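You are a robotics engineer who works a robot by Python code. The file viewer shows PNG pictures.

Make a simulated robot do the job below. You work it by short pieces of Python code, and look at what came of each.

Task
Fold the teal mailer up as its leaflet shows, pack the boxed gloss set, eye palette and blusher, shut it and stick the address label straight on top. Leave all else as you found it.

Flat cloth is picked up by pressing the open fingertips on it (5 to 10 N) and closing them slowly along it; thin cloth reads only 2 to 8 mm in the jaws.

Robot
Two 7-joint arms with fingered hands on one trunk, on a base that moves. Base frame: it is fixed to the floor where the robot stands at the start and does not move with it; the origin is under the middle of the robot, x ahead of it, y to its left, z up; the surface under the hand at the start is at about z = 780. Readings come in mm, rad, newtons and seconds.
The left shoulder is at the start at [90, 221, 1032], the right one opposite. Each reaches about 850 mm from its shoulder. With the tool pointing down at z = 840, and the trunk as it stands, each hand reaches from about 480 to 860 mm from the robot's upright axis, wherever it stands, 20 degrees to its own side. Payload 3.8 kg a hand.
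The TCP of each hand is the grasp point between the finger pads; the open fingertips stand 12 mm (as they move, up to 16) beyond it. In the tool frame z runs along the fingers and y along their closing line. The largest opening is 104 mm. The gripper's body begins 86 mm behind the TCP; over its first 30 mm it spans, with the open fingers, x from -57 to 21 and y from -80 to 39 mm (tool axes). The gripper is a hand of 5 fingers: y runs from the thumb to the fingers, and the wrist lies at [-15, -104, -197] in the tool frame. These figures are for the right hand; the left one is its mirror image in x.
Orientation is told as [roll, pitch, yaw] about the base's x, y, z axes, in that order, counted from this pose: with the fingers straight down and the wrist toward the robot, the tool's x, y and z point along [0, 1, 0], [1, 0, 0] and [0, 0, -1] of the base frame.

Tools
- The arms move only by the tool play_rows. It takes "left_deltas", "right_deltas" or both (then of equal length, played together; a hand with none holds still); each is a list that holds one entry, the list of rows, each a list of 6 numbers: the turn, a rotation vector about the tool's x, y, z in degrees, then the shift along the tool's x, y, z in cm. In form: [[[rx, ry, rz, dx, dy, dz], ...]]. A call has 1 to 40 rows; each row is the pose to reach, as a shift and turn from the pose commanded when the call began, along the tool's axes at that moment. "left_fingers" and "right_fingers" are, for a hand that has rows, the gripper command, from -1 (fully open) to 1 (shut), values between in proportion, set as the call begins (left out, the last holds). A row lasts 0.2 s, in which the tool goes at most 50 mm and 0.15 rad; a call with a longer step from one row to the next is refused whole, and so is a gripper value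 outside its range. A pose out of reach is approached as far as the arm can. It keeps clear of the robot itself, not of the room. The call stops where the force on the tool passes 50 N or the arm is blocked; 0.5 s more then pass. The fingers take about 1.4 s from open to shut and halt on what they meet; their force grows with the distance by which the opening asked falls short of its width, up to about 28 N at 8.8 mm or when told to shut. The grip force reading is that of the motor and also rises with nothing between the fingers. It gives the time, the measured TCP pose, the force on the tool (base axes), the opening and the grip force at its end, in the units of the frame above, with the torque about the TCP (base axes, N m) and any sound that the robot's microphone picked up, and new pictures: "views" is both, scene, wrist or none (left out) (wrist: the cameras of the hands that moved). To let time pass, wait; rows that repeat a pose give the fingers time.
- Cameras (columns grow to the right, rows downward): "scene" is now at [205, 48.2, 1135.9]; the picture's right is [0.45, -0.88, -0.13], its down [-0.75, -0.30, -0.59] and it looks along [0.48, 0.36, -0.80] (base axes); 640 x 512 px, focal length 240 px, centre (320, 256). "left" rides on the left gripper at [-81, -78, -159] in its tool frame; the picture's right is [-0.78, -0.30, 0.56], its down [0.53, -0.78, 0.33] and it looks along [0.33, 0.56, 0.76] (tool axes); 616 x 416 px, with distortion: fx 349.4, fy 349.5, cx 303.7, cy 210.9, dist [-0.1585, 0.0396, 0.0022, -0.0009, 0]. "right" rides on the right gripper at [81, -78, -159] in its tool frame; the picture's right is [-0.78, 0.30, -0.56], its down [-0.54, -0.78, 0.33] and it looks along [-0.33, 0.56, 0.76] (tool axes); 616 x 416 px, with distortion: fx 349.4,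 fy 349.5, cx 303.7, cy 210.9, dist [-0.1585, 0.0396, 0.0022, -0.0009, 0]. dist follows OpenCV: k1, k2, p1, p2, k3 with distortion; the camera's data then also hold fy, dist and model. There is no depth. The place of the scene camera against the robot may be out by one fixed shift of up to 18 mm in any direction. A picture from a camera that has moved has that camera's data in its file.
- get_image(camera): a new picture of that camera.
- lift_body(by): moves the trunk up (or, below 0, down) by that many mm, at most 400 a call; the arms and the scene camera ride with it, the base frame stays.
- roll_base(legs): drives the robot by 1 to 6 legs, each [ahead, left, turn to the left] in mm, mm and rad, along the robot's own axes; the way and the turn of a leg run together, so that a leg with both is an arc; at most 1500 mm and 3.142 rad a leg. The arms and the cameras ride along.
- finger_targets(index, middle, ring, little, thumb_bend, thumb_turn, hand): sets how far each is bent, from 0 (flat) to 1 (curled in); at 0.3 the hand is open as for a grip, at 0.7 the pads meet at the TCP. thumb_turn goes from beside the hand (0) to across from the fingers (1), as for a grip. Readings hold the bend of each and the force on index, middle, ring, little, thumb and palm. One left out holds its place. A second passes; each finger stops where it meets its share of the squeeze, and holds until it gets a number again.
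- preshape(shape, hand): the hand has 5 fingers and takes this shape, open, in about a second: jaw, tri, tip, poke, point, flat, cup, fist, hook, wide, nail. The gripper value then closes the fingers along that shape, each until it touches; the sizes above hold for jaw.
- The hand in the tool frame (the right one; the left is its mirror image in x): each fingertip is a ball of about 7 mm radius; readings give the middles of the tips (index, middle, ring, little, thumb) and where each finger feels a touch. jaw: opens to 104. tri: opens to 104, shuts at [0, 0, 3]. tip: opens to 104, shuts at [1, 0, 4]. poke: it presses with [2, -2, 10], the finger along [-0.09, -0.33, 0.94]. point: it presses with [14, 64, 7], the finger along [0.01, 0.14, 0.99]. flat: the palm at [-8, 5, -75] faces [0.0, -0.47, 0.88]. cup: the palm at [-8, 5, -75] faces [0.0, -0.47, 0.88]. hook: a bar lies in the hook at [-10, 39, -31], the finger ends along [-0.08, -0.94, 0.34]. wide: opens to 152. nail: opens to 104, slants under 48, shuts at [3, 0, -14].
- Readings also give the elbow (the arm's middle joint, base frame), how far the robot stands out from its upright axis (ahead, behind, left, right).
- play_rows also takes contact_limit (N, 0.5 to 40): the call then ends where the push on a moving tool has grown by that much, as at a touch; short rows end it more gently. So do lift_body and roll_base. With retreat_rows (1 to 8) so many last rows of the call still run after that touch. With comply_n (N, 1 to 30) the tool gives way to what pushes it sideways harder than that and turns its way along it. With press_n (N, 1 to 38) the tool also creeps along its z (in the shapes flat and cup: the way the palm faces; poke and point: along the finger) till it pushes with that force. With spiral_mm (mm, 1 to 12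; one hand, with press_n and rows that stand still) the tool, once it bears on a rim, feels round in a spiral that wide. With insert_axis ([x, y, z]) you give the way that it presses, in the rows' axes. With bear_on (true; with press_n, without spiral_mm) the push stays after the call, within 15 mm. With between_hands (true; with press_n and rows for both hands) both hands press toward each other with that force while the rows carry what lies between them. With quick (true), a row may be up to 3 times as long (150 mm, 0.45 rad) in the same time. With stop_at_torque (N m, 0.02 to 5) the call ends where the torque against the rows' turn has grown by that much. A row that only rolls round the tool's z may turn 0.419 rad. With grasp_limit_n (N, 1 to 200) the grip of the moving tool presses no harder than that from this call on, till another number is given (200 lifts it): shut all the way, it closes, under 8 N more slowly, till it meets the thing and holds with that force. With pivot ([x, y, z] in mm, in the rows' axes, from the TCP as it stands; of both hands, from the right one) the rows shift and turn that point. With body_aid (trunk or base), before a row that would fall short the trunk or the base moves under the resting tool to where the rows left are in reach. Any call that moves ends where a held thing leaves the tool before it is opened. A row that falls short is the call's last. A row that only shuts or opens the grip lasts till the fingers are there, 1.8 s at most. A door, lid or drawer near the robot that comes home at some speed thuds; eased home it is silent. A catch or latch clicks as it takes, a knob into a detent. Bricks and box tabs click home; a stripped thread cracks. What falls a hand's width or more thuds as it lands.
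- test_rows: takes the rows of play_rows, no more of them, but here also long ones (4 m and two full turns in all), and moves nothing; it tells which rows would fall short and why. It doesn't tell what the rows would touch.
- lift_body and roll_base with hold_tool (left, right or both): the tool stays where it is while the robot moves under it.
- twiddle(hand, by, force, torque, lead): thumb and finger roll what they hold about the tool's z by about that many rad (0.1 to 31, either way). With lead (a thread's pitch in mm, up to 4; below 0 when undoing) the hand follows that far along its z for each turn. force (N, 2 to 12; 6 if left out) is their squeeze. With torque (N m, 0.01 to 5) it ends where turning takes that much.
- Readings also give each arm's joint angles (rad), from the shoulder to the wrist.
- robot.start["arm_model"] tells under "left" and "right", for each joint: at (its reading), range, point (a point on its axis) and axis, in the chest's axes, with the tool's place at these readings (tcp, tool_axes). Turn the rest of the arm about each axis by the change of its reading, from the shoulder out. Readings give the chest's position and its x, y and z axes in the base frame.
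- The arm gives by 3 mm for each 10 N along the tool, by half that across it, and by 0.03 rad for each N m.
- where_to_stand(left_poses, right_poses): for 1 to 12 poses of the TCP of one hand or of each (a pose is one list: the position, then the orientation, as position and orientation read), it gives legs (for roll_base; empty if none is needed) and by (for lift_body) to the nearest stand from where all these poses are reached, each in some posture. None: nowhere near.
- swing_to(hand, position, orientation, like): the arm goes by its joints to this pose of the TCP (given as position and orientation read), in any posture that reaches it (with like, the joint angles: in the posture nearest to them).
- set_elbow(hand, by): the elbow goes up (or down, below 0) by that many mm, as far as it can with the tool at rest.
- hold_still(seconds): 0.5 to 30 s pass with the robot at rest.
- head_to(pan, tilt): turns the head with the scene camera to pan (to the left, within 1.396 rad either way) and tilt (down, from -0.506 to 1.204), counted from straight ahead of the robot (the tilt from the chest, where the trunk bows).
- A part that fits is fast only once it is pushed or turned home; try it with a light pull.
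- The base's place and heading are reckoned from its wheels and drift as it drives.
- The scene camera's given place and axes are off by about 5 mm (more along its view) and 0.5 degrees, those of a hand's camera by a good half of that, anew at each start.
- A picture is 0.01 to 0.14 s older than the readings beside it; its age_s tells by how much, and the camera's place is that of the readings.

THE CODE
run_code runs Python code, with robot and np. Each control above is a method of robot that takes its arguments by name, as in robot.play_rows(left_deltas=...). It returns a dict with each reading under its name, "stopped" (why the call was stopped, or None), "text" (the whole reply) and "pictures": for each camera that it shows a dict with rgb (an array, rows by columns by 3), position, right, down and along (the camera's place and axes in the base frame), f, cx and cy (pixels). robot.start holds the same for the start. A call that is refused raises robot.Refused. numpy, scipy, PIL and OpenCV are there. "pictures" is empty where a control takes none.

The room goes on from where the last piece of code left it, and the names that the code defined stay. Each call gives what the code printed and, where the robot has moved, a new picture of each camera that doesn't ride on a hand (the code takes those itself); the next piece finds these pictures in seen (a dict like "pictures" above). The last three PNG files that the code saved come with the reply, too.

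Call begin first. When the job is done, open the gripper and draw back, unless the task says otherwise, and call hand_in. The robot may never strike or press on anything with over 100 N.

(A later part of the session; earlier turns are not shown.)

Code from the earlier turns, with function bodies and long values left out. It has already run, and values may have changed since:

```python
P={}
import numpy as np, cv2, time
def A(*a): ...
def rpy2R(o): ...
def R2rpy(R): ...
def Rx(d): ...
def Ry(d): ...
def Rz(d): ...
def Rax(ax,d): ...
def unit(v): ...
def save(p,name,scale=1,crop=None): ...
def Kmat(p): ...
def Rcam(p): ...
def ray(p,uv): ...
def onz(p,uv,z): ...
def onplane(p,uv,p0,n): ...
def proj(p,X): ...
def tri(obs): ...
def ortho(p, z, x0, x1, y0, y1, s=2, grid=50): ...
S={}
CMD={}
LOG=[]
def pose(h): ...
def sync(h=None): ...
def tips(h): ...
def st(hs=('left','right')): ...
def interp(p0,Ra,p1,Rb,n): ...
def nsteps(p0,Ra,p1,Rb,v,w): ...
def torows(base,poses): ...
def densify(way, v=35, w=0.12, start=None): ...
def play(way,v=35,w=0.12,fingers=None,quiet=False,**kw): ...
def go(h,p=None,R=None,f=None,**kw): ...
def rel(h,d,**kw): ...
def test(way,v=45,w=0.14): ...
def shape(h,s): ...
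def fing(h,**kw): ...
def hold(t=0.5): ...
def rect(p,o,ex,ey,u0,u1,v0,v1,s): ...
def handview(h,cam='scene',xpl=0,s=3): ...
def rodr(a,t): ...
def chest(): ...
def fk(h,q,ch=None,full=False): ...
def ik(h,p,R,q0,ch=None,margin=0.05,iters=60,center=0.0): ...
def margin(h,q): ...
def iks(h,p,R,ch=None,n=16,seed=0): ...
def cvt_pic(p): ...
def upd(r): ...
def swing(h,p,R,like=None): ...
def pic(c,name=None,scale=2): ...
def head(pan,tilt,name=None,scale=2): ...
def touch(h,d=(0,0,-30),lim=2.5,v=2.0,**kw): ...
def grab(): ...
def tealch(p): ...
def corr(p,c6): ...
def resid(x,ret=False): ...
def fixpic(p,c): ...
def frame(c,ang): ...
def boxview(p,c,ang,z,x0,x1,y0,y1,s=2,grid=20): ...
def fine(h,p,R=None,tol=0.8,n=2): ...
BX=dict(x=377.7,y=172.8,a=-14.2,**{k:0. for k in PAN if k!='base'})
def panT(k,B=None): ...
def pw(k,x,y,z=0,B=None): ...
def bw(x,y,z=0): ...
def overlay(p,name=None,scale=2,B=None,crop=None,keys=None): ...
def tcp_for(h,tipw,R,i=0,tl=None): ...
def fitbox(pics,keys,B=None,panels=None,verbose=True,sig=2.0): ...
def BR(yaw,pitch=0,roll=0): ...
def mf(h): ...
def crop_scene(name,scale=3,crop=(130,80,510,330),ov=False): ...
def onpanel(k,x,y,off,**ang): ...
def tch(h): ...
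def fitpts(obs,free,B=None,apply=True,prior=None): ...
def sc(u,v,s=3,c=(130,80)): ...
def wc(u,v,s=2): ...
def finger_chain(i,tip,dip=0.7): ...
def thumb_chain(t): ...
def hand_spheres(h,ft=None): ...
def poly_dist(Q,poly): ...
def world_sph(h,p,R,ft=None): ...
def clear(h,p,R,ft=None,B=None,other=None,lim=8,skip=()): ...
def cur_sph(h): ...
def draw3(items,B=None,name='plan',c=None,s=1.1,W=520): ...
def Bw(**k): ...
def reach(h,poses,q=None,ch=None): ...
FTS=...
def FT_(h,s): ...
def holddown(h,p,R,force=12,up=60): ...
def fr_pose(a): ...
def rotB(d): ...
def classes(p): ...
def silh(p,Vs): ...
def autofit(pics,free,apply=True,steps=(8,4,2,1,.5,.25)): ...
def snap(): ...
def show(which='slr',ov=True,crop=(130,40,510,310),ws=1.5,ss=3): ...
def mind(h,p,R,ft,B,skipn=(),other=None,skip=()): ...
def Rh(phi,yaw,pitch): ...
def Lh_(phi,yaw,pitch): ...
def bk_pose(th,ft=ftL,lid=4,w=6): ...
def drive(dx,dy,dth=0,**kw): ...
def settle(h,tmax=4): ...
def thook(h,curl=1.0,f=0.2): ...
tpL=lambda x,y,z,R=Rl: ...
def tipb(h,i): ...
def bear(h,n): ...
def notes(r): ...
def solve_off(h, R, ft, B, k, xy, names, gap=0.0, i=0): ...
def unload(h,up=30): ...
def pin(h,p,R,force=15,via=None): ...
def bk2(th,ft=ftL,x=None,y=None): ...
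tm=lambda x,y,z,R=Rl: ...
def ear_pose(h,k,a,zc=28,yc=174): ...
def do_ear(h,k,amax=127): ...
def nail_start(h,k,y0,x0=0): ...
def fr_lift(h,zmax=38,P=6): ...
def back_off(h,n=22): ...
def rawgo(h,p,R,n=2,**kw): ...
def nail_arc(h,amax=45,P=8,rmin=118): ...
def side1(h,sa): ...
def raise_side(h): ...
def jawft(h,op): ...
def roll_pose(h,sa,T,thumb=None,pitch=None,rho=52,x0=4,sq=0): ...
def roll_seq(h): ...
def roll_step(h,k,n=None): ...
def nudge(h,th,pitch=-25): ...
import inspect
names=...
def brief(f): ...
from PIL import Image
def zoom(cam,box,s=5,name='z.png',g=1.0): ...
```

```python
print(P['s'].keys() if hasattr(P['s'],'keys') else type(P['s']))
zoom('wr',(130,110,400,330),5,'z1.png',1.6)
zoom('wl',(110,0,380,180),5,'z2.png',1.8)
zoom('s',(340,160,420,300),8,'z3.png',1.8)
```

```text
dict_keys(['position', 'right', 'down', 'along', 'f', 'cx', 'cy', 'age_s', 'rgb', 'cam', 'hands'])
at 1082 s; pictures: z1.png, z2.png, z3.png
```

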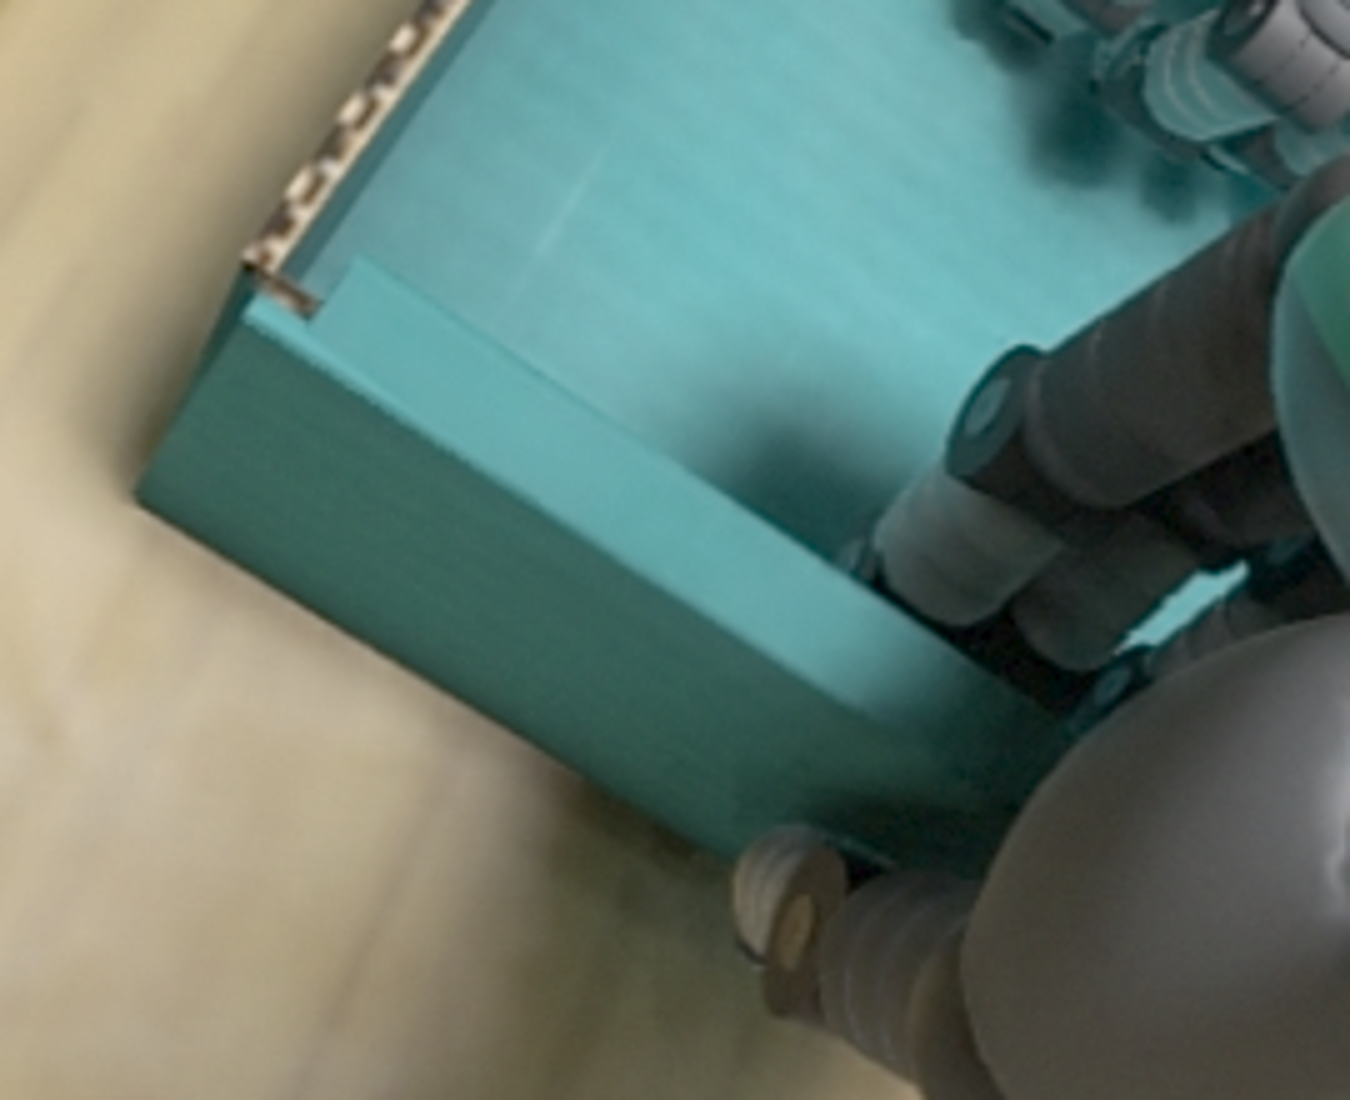

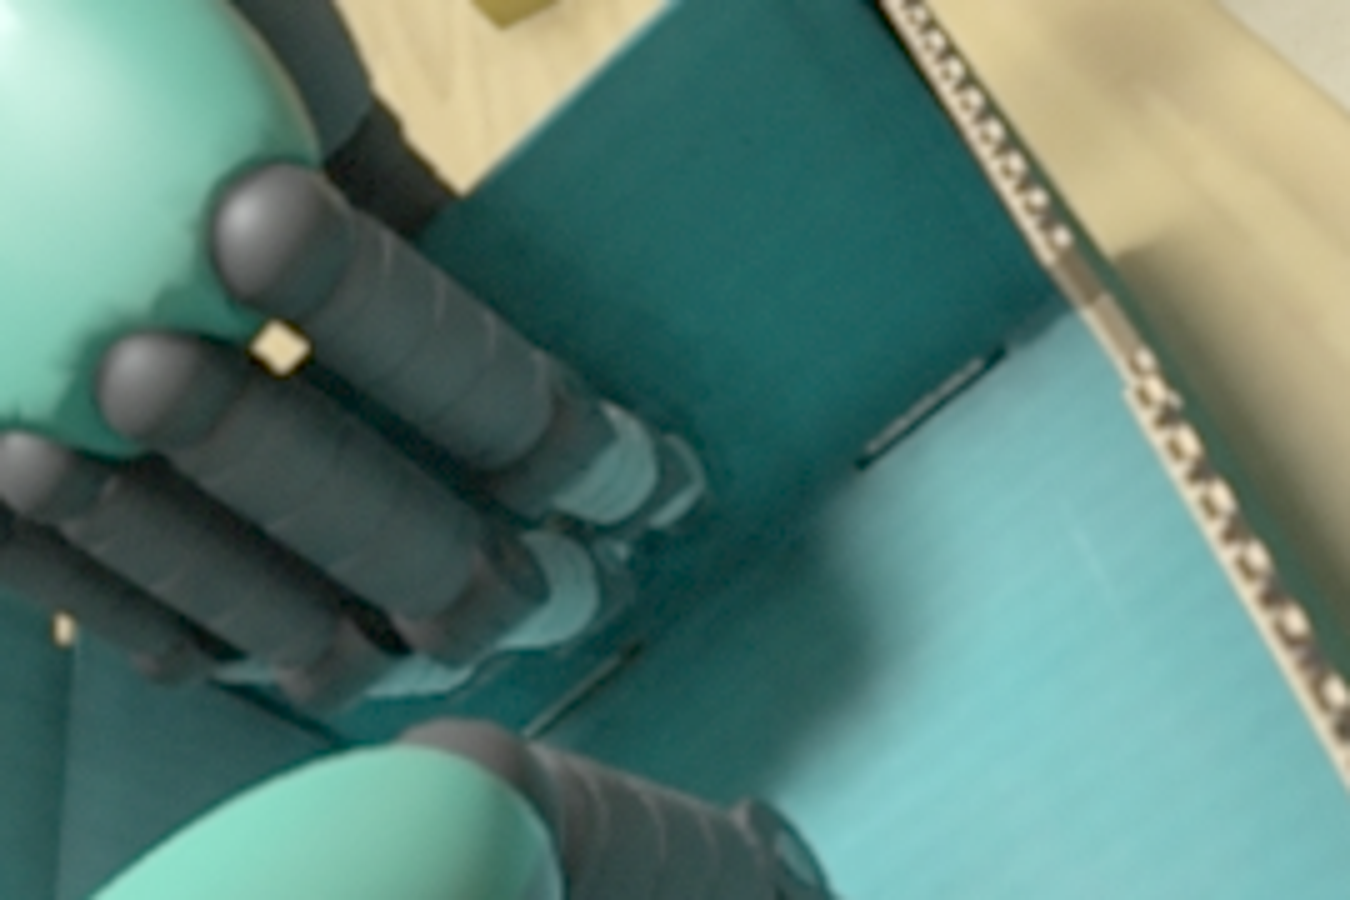

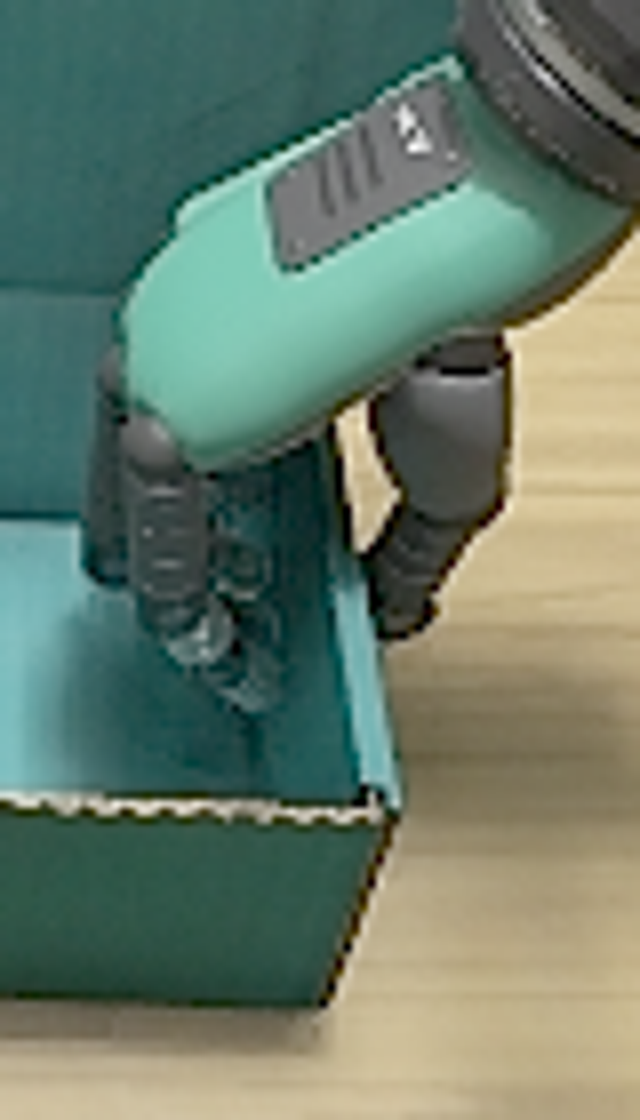

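```python
print(len(LOG)); print(LOG[-1][:3000] if isinstance(LOG[-1],str) else LOG[-1])
import re
for t in LOG[-45:]:
    s=t if isinstance(t,str) else str(t)
    m=re.findall(r'(?:right[^\n]*?opening[^\n]*)',s)
    tm=re.search(r'time[^\d]*([\d.]+)',s)
    print(tm.group(1) if tm else '', [x[:100] for x in m][:1])
```

```text
387
clock: 1034.1
left_position: [287.3, 311.4, 793.9]
left_orientation: [0.001, -0.025, -1.315]
left_wrist_force: [-0.2, 0.2, 20.6]
left_still pressing with: 22
left_ft_torque: [0.85, 0.31, 0.0]
left_opening: 59.4
left_gripper_force: 0.0
left_shape: jaw
left_bend: [0.47, 0.47, 0.47, 0.47, 0.47, 1.0]
left_finger forces: [0.1, 0.0, 0.0, 0.1, 21.4, 0.0]
left_fingertips: [[-6.2, 35.8, 3.0], [9.8, 37.2, 3.7], [27.3, 38.4, 0.1], [43.3, 40.0, -11.8], [-0.5, -38.1, 3.3]]
left_touch: [-, -, -, -, [-4.0, -42.2, 11.5]]
left_joint angles: [1.25, 0.717, -0.963, 1.763, 1.607, -1.314, -0.737]
left_elbow: [-4.1, 573.0, 922.7]
right_position: [335.8, 92.2, 877.3]
right_orientation: [-0.002, -0.381, 1.8]
right_wrist_force: [-0.6, -0.9, 0.6]
right_ft_torque: [0.01, -0.02, -0.01]
right_opening: 97.7
right_gripper_force: 0.1
right_shape: jaw
right_bend: [0.31, 0.3, 0.3, 0.3, 0.34, 0.97]
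right_finger forces: [0.0, 0.1, 0.0, 0.0, 0.1, 0.0]
right_fingertips: [[6.4, 57.3, 3.1], [-11.1, 59.2, 3.8], [-27.5, 59.4, 0.9], [-43.0, 57.0, -19.1], [0.3, -59.9, 0.6]]
right_joint angles: [1.553, 1.241, -1.279, 1.831, 2.395, -1.066, -1.18]
right_elbow: [150.4, -295.9, 1010.5]
right joints allow a turn about the tool's z of: [3.491, -2.269]
trunk travel left (down, up): [-129.0, 327.0]
robot x, y, heading: [-182.4, 117.3, 0.277]
stands out: [573.0, 373.0, 473.0, 558.0]
chest position: [-134.7, 127.1, 1049.2]
chest axes: [[0.9253, 0.2646, -0.2717], [-0.2748, 0.9615, 0.0004], [0.2613, 0.0743, 0.9624]]
head pan, tilt: [-0.002, 0.621]
 ['right_opening: 35.1']
 ['right_opening: 35.5']
 ['right_opening: 35.8']
 ['right_opening: 34.3']
 ['right_opening: 34.3']
 ['right_opening: 34.3']
 ['right_opening: 34.1']
 ['right_opening: 33.9']
 ['right_opening: 34.2']
 ['right_opening: 34.2']
 ['right_opening: 34.2']
 ['right_opening: 34.3']
 ['right_opening: 34.9']
 ['right_opening: 35.6']
 ['right_opening: 36.2']
 ['right_opening: 34.4']
 ['right_opening: 34.4']
 ['right_opening: 167.6']
 ['right_opening: 167.6']
 ['right_opening: 167.6']
 ['right_opening: 167.7']
 ['right_opening: 168.1']
 ['right_opening: 168.1']
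 ['right_opening: 168.1']
 ['right_opening: 168.1']
 ['right_opening: 168.3']
 ['right_opening: 99.5']
 ['right_opening: 99.4']
 ['right_opening: 99.4']
 ['right_opening: 99.4']
 ['right_opening: 96.4']
 ['right_opening: 96.4']
 ['right_opening: 96.4']
 ['right_opening: 96.5']
 ['right_opening: 96.5']
 ['right_opening: 96.3']
 ['right_opening: 97.7']
 ['right_opening: 97.7']
 ['right_opening: 97.7']
 ['right_opening: 97.7']
 ['right_opening: 97.7']
 ['right_opening: 97.7']
 ['right_opening: 97.7']
 ['right_opening: 97.7']
 ['right_opening: 97.7']
at 1082 s; pictures: none, as the robot has not moved
```

```python
unload('left',30)
print(mf('left'),mf('right'))
R=BR(-88,-2.5)
go('left',bw(-8,45,110),R,v=20)
st()
shape('left','point'); settle('left')
print(np.round(S['left_fingertips'],1), FTS.keys())
ft=np.array(S['left_fingertips'])
for yaw in (-80,-65,-50):
  for pitch in (0,-10):
    R=BR(yaw,pitch); p=tcp_for('left',bw(-62,-111,84),R,0)
    print(yaw,pitch,p.round(0),clear('left',p,R,ft=ft,other=True,lim=30) )
snap(); show('slr',ov=False)
```

```text
!! left off by 7.3 mm 0.013 rad
  !! left off by 4.3 mm 0.008 rad
[-0.1  0.1 -0.1] [-0.4  0.6  0.8]
L p [361.3 211.6 893.9] rpy [  0.3  -2.7 -91.4] F [0.4 0.7 0. ] op 59.9 ff [0.0, 0.0, 0.0, 0.0, 0.1, 0.0] q [1.4, 0.68, -0.87, 1.78, 1.7, -1.46, -0.6] elb [177.  547.2 953.4]
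R p [362.4  52.5 813.5] rpy [-0.1 11.3 86.5] F [0.1 0.4 1.2] op 7.8 ff [0.6, 0.6, 0.1, 0.0, 0.7, 0.0] q [1.82, 0.85, -1.56, 1.81, 1.8, -1.19, -0.61] elb [ 158.5 -259.  1031.4]
[[-14.1  62.9   0. ]
 [  9.6  -7.6 -57.3]
 [ 23.7 -10.8 -62.6]
 [ 37.4 -10.3 -67. ]
 [-17.8  30.9 -28. ]] dict_keys(['jaw', 'shut', 'poke', 'point', 'flat', 'thook', 'thookc', 'nail', 'flat2'])
Traceback (most recent call last):
  File "code92", line 12, in <module>
    print(yaw,pitch,p.round(0),clear('left',p,R,ft=ft,other=True,lim=30) )
                               ~~~~~^^^^^^^^^^^^^^^^^^^^^^^^^^^^^^^^^^^^
TypeError: cannot unpack non-iterable bool object
at 1090 s; pictures: scene
```

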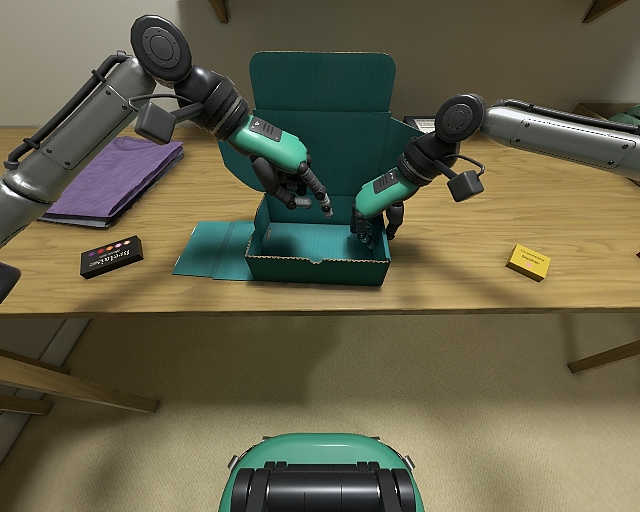

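```python
for t in LOG[387:]:
    print([l for l in t.split('\n') if re.search('clock|sound|right_opening|right_finger forces|right_position|click',l)])
snap(); show('slr',ov=True)
zoom('wl',(200,100,450,300),5,'z2.png',1.8)
```

```text
['clock: 1083.2', 'right_position: [333.2, 153.0, 815.7]', 'right_opening: 10.3', 'right_finger forces: [2.0, 1.5, 0.0, 0.0, 5.2, 0.0]']
['clock: 1084.6', 'right_position: [332.8, 153.1, 814.0]', 'right_opening: 9.1', 'right_finger forces: [0.7, 1.1, 0.1, 0.0, 2.1, 0.0]']
['clock: 1087.1', 'right_position: [332.6, 153.3, 813.5]', 'right_opening: 7.8', 'right_finger forces: [0.6, 0.6, 0.1, 0.0, 0.7, 0.0]']
at 1090 s; pictures: s.png, w.png, z2.png
```

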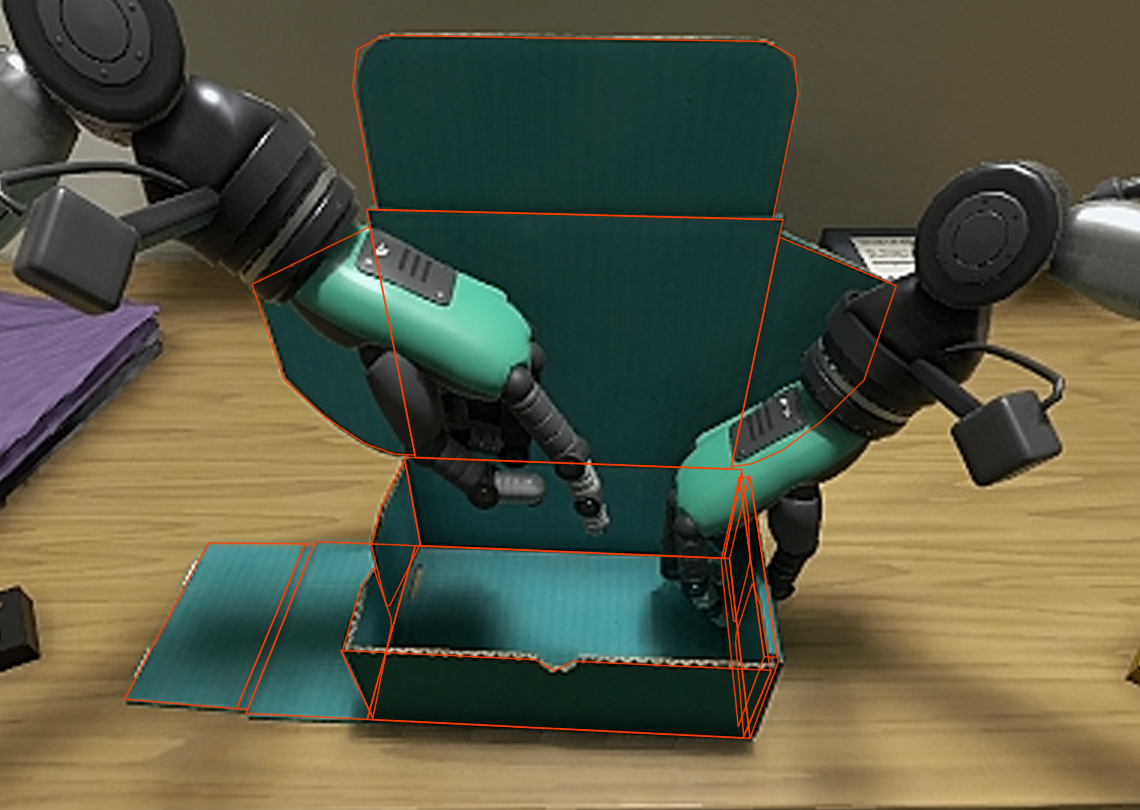

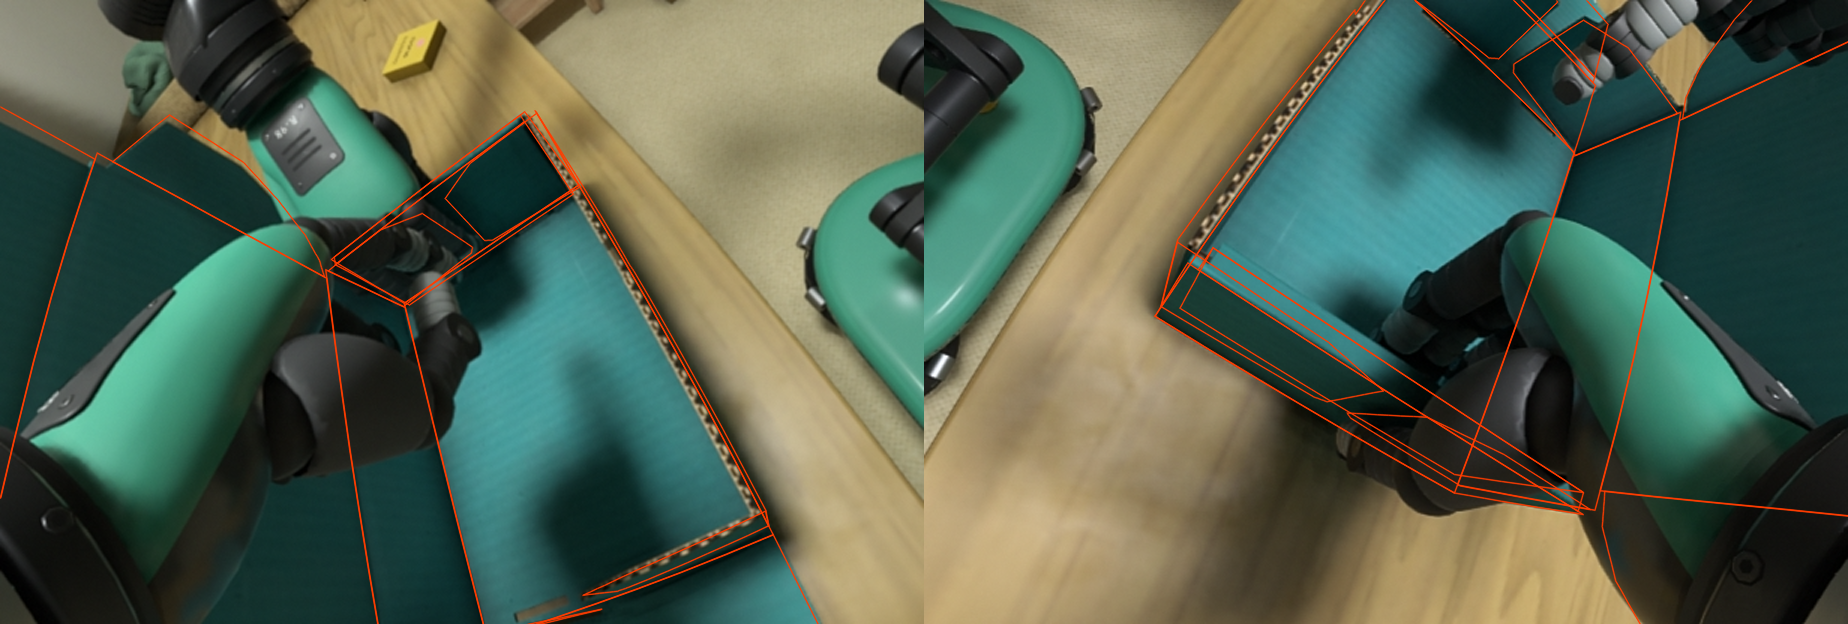

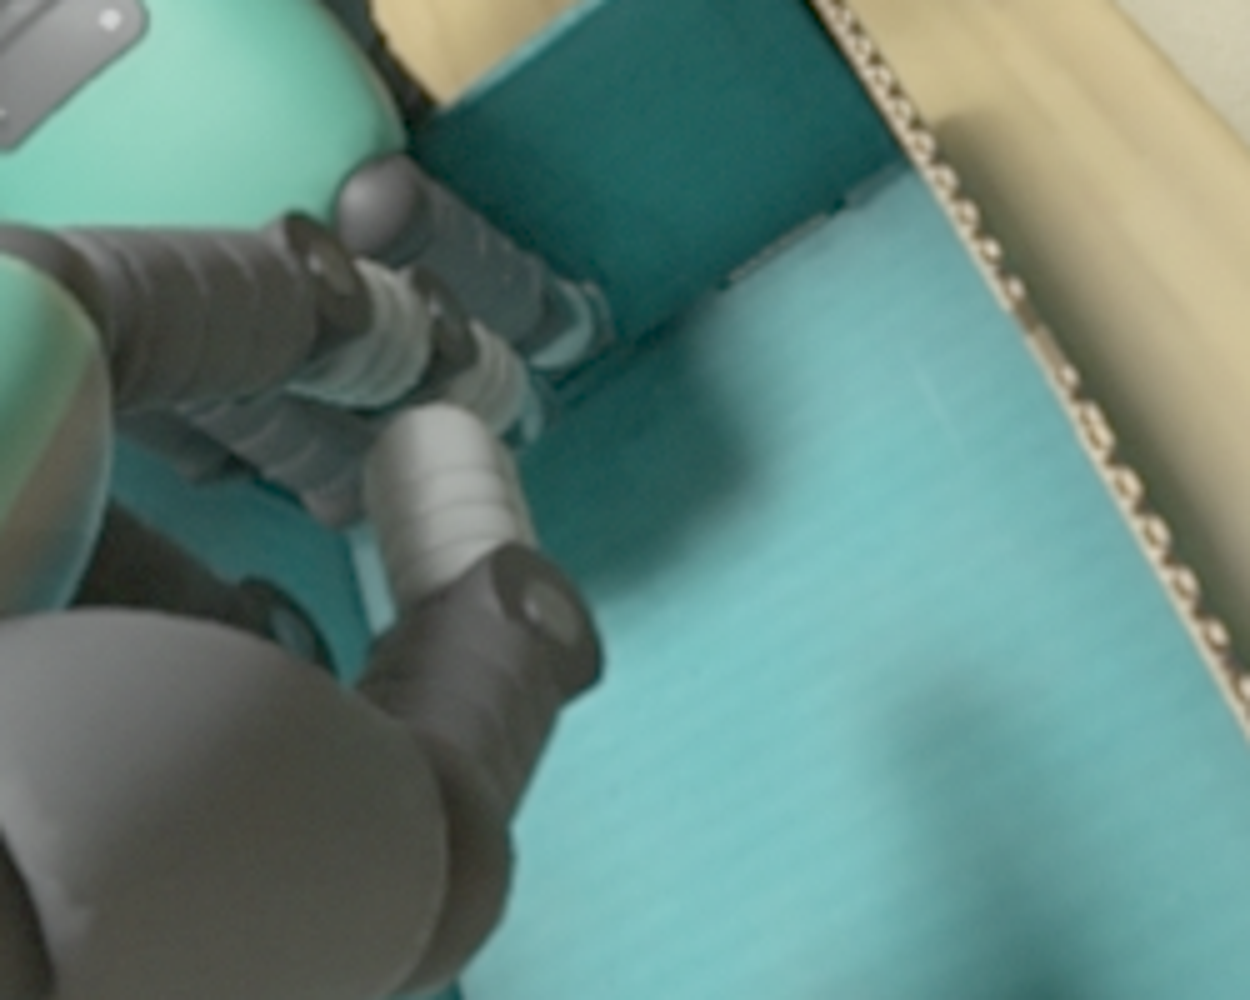

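```python
ft=np.array(S['left_fingertips']); oth=cur_sph('right')
for yaw in (-80,-65,-50):
  for pitch in (0,-10):
    R=BR(yaw,pitch); p=tcp_for('left',bw(-55,-112,84),R,0)
    print(yaw,pitch,p.round(0),clear('left',p,R,ft=ft,other=oth,lim=30) )
print([tipb('right',i).round(1) for i in range(5)])
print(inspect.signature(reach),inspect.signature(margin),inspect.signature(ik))
```

```text
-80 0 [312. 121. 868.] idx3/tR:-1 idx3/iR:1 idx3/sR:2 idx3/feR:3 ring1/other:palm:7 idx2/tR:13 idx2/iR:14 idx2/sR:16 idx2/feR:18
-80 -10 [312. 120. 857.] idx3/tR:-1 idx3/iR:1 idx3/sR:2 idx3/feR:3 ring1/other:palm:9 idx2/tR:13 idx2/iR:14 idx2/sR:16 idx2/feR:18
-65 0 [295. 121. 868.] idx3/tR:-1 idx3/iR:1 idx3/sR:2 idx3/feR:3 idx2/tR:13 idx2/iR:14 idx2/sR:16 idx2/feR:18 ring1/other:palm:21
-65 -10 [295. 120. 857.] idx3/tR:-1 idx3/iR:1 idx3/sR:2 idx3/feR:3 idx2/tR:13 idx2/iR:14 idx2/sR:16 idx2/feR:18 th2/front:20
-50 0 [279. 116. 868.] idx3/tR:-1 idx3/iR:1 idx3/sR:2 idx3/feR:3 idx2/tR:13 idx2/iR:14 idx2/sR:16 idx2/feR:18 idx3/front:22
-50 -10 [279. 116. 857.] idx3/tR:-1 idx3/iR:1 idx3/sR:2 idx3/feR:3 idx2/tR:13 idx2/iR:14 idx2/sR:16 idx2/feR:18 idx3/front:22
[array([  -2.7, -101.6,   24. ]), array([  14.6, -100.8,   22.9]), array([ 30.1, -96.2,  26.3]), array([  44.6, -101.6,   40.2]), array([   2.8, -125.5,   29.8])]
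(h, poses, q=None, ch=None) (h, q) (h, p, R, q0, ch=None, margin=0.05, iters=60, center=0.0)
at 1090 s; pictures: none, as the robot has not moved
```

```python
R=BR(-60,0); ft=np.array(S['left_fingertips'])
p=tcp_for('left',bw(-55,-112,102),R,0)
p0=pose('left')[0]
mid=p0.copy(); mid[2]=p[2]+5
play({'left':[(A(mid[0]-30,mid[1],mid[2]),BR(-70,0)),(p,R)]},v=25)
fine('left',p,R)
print(tipb('left',0))
r=touch('left',(0,0,-22),lim=2.0,v=1.5)
print(r['stopped'],tipb('left',0),mf('left'),tch('left'))
st()
snap(); show('slr',ov=False)
```

```text
[ -54.4 -111.6  101.6]
stopped in row 15 (left hand): the force on the tool changed by as much as was asked; the commanded pose now lies on the row's line, as far along as the tool got [ -55.6 -110.4   82.2] [-0.   0.3  1.8] [[-13.6, 64.2, 5.5], None, None, None, None]
L p [288.7 120.8 866.4] rpy [ -0.1  -0.5 -63.8] F [ 0.1 -0.   2.9] op 0.0 ff [1.9, 0.0, 0.1, 0.1, 0.0, 0.0] q [1.42, 0.6, -1.08, 2.16, 1.19, -1.34, 0.32] elb [189.9 523.6 943.4]
R p [363.6  52.4 814.6] rpy [-0.1 11.4 86.5] F [-0.4 -0.2 -0.2] op 7.8 ff [0.6, 0.6, 0.1, 0.1, 1.0, 0.0] q [1.82, 0.85, -1.56, 1.81, 1.8, -1.19, -0.61] elb [ 160.  -262.9 1032. ]
at 1097 s; pictures: scene, s.png, w.png
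```

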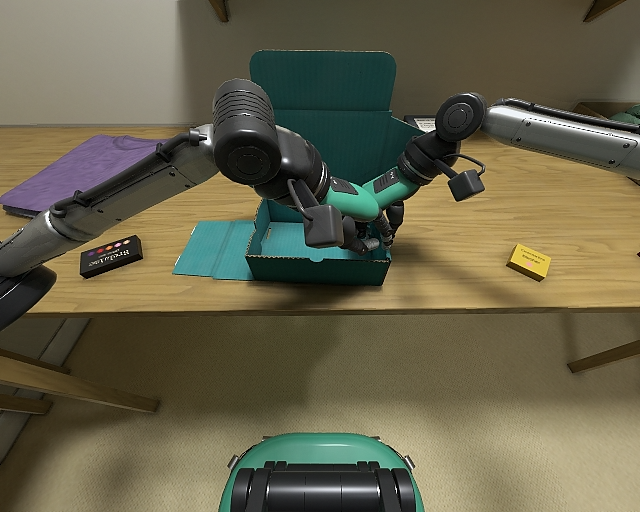

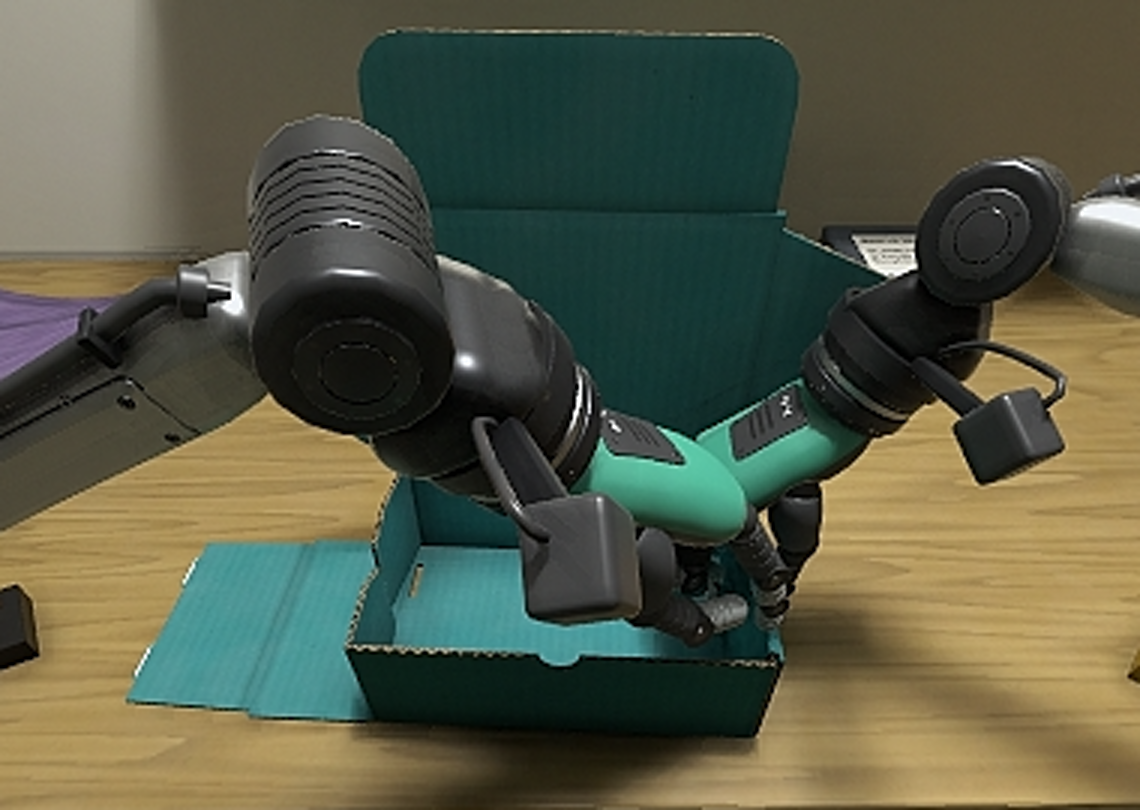

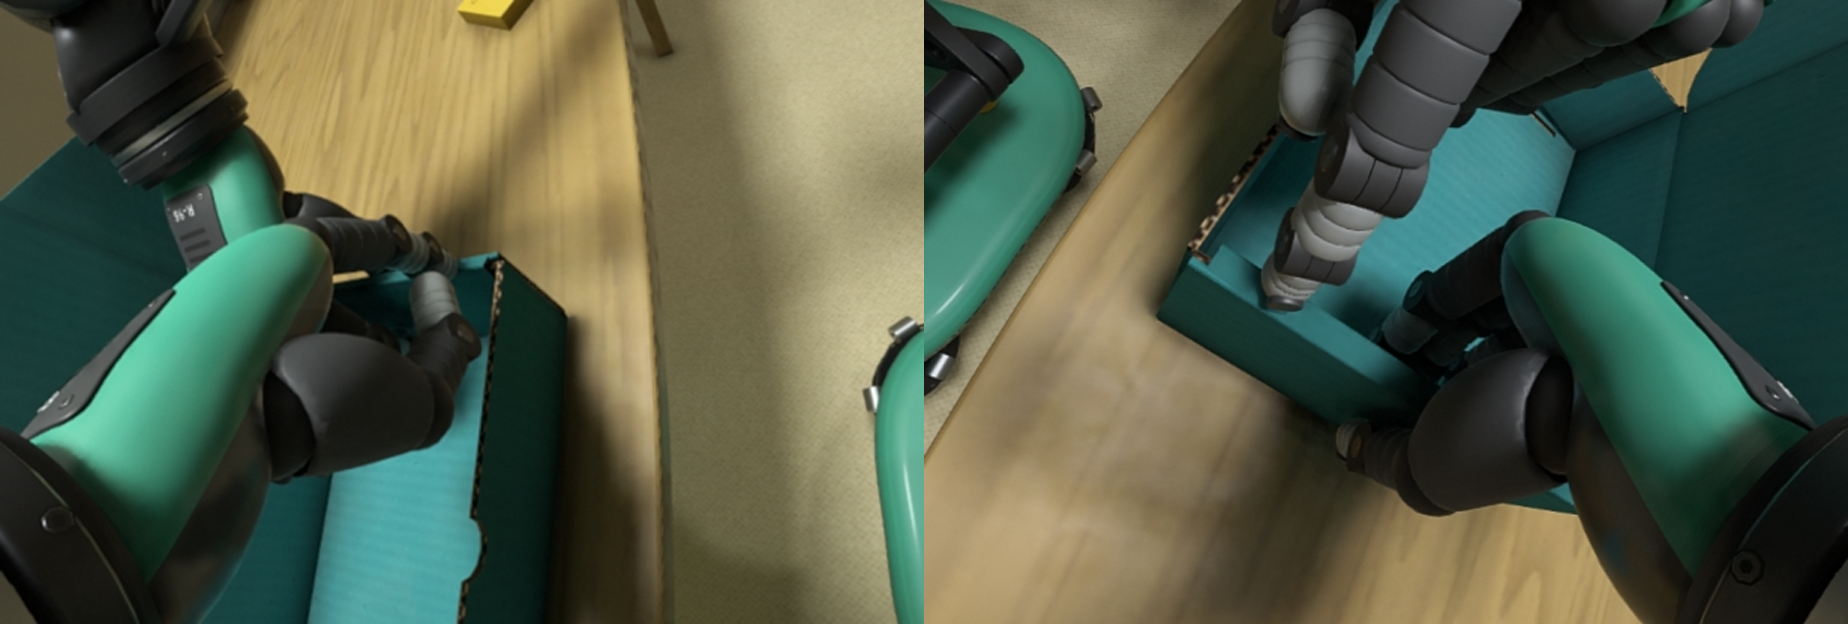

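```python
def snd(r):
    return [l for l in r['text'].split('\n') if re.search('sound|click|heard',l,re.I)]
for i in range(12):
    p,R=CMD['left']
    r=rawgo('left',p+A(0,0,-1.0),R,3)
    F=mf('left')
    print(i,'F',F,'tip',tipb('left',0),'Rop',S['right_opening'],S['right_finger forces'],snd(r))
    if snd(r) or F[2]>19: break
snap(); show('lr',ov=False)
```

```text
Traceback (most recent call last):
  File "code96", line 7, in <module>
    print(i,'F',F,'tip',tipb('left',0),'Rop',S['right_opening'],S['right_finger forces'],snd(r))
                                                                                         ~~~^^^
  File "code96", line 2, in snd
    return [l for l in r['text'].split('\n') if re.search('sound|click|heard',l,re.I)]
                       ~^^^^^^^^
TypeError: 'NoneType' object is not subscriptable
at 1098 s; pictures: scene
```

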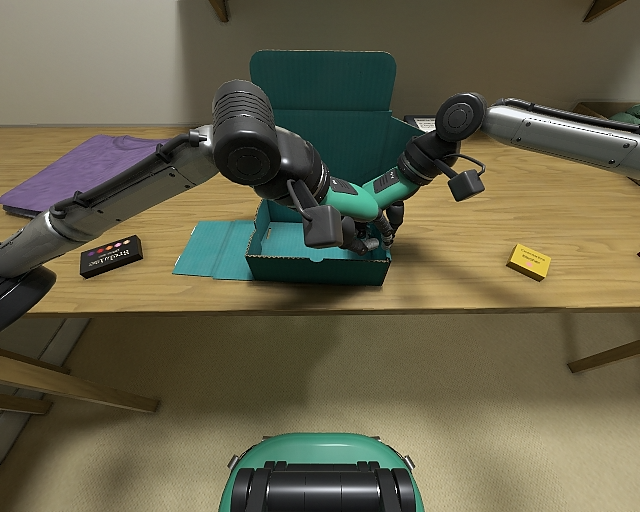

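```python
_upd0=upd
ALL=[]
KNOWN=set(S['last'].keys())
print(sorted(KNOWN))
def upd(r):
    ALL.append(r['text'])
    for l in r['text'].split('\n'):
        if re.search('sound|click|heard|thud|crack',l,re.I): print('   >>>',l)
    return _upd0(r)
def snd(r=None):
    r=r or S['last']
    return [l for l in r['text'].split('\n') if re.search('sound|click|heard',l,re.I)]
print(snd())
for i in range(12):
    p,R=CMD['left']
    rawgo('left',p+A(0,0,-1.0),R,3)
    F=mf('left')
    print(i,'F',F,'tip',tipb('left',0),'Rop',S['right_opening'],S['right_finger forces'],snd())
    if snd() or F[2]>19: break
snap(); show('lr',ov=False)
```

```text
['chest axes', 'chest position', 'clock', 'head pan, tilt', 'left_bend', 'left_elbow', 'left_finger forces', 'left_fingertips', 'left_ft_torque', 'left_gripper_force', 'left_joint angles', 'left_mean force', 'left_opening', 'left_orientation', 'left_position', 'left_shape', 'left_touch', 'left_wrist_force', 'pictures', 'right_bend', 'right_elbow', 'right_finger forces', 'right_fingertips', 'right_ft_torque', 'right_gripper_force', 'right_joint angles', 'right_mean force', 'right_opening', 'right_orientation', 'right_position', 'right_shape', 'right_touch', 'right_wrist_force', 'robot x, y, heading', 'stands out', 'stopped', 'text', 'trunk travel left (down, up)']
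[]
0 F [-0.1  0.6  3.3] tip [ -55.  -110.1   81.9] Rop 7.8 [0.7, 0.6, 0.0, 0.0, 1.1, 0.0] []
1 F [-0.7  1.   4.7] tip [ -53.9 -110.2   82.3] Rop 7.8 [0.6, 0.6, 0.0, 0.1, 1.0, 0.0] []
2 F [-0.4  1.7  5.5] tip [ -55.2 -110.5   81.6] Rop 7.8 [0.6, 0.6, 0.1, 0.0, 1.2, 0.0] []
3 F [-0.3  1.7  7.6] tip [ -55.  -111.1   81.2] Rop 7.8 [0.3, 0.5, 0.0, 0.0, 1.4, 0.1] []
4 F [-0.7  2.1  9.1] tip [ -53.5 -110.    81.1] Rop 8.4 [1.0, 0.5, 0.0, 0.0, 2.6, 0.0] []
5 F [-0.1  2.3 10.2] tip [ -55.3 -110.9   81. ] Rop 8.4 [0.5, 0.5, 0.0, 0.1, 1.3, 0.0] []
6 F [ 0.3  1.6 10.6] tip [ -55.  -111.8   81.5] Rop 8.5 [0.4, 0.4, 0.1, 0.0, 0.7, 0.0] []
7 F [-0.2  1.9 11.9] tip [ -55.3 -110.3   80.7] Rop 8.4 [0.3, 0.3, 0.0, 0.0, 0.8, 0.0] []
8 F [-0.8  2.1 12. ] tip [ -55.  -112.9   80.8] Rop 8.4 [0.1, 0.1, 0.0, 0.1, 0.8, 0.0] []
9 F [-1.   2.1 13.9] tip [ -54.8 -112.8   80.8] Rop 8.4 [0.1, 0.2, 0.0, 0.1, 0.8, 0.0] []
10 F [-1.3  2.5 15.5] tip [ -54.9 -111.1   82.3] Rop 10.0 [0.2, 0.2, 0.0, 0.1, 1.2, 0.0] []
11 F [-0.6  2.3 16.4] tip [ -54.1 -113.    80.4] Rop 8.9 [0.2, 0.2, 0.1, 0.0, 1.9, 0.0] []
at 1115 s; pictures: scene, w.png
```

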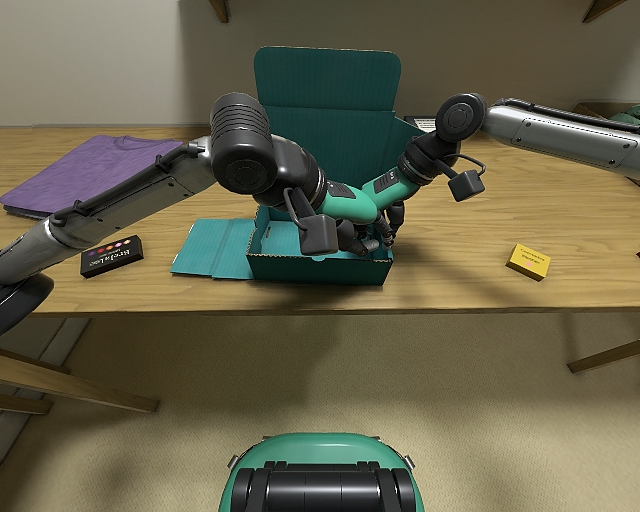

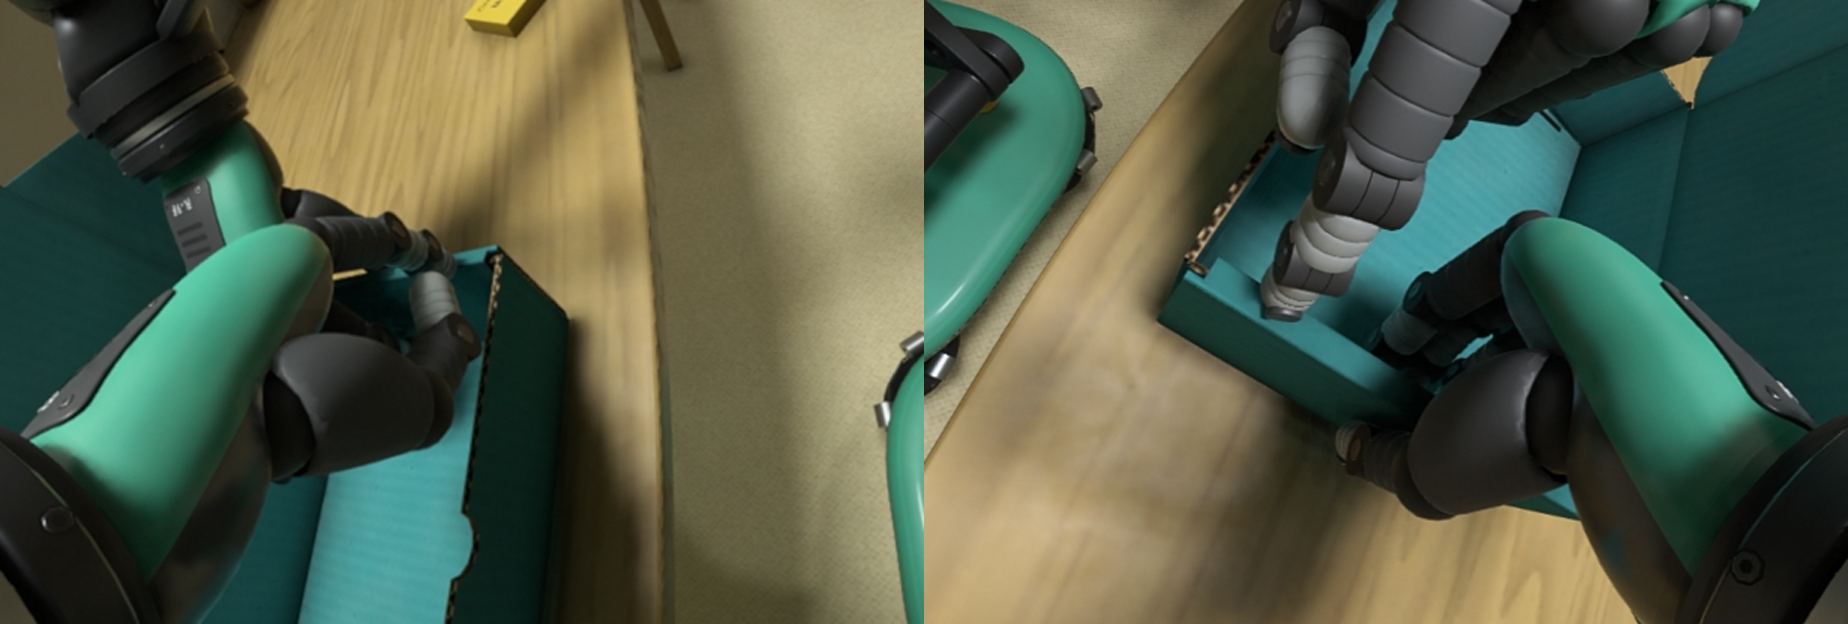

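```python
Rb=Rz(BX['a'])
p,R=CMD['left']
rawgo('left',p+Rb@A(0,2.5,5.0),R,4)
print(mf('left'),tipb('left',0),S['right_opening'],S['right_finger forces'])
for o in (7,5,3,1,0):
    p,R=CMD['right']
    rawgo('right',p,R,5,right_fingers=1-o/52)
    print(o,S['right_opening'],S['right_gripper_force'],S['right_finger forces'],mf('right'),mf('left'),[tipb('right',i).round(1)[1:] for i in (0,1,2,4)],snd())
    if snd(): break
snap(); show('slr',ov=False)
```

```text
[ 0.1 -0.5 10.3] [ -53.3 -111.1   81.3] 8.2 [1.0, 1.3, 0.0, 0.1, 1.3, 0.0]
7 6.4 0.1 [2.9, 1.7, 0.0, 0.0, 2.6, 0.1] [-0.7  1.7  0.4] [ 1.4 -1.7  9.5] [array([-104. ,   24.3]), array([-104.5,   23.8]), array([-102.5,   28.5]), array([-125.8,   30.3])] []
5 4.1 0.0 [2.5, 4.2, 0.2, 0.0, 6.3, 0.0] [0.3 0.1 0.2] [ 0.3 -0.5 10.2] [array([-105.9,   24.5]), array([-106.,   24.]), array([-103.9,   28.6]), array([-125.8,   28.9])] []
3 2.8 0.1 [4.4, 5.4, 1.2, 0.0, 8.9, 0.0] [ 1.5  1.8 -0.5] [-0.  -1.  10.2] [array([-106.6,   24.1]), array([-106.3,   24.4]), array([-106.5,   28.5]), array([-126.1,   29. ])] []
1 2.4 27.9 [15.3, 7.6, 2.5, 2.1, 27.9, 0.0] [ 0.4 -0.7 -0.2] [-0.2 -0.  10.4] [array([-105.8,   25.9]), array([-106.2,   25.6]), array([-105.3,   29.9]), array([-124.1,   31.2])] []
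0 2.4 28.8 [15.3, 7.6, 2.2, 2.5, 28.2, 0.0] [-0.2 -0.8 -0.3] [-0.1  0.2  9.9] [array([-105.9,   25.9]), array([-106.3,   25.6]), array([-105.4,   30. ]), array([-123.8,   29.9])] []
at 1130 s; pictures: scene, s.png, w.png
```

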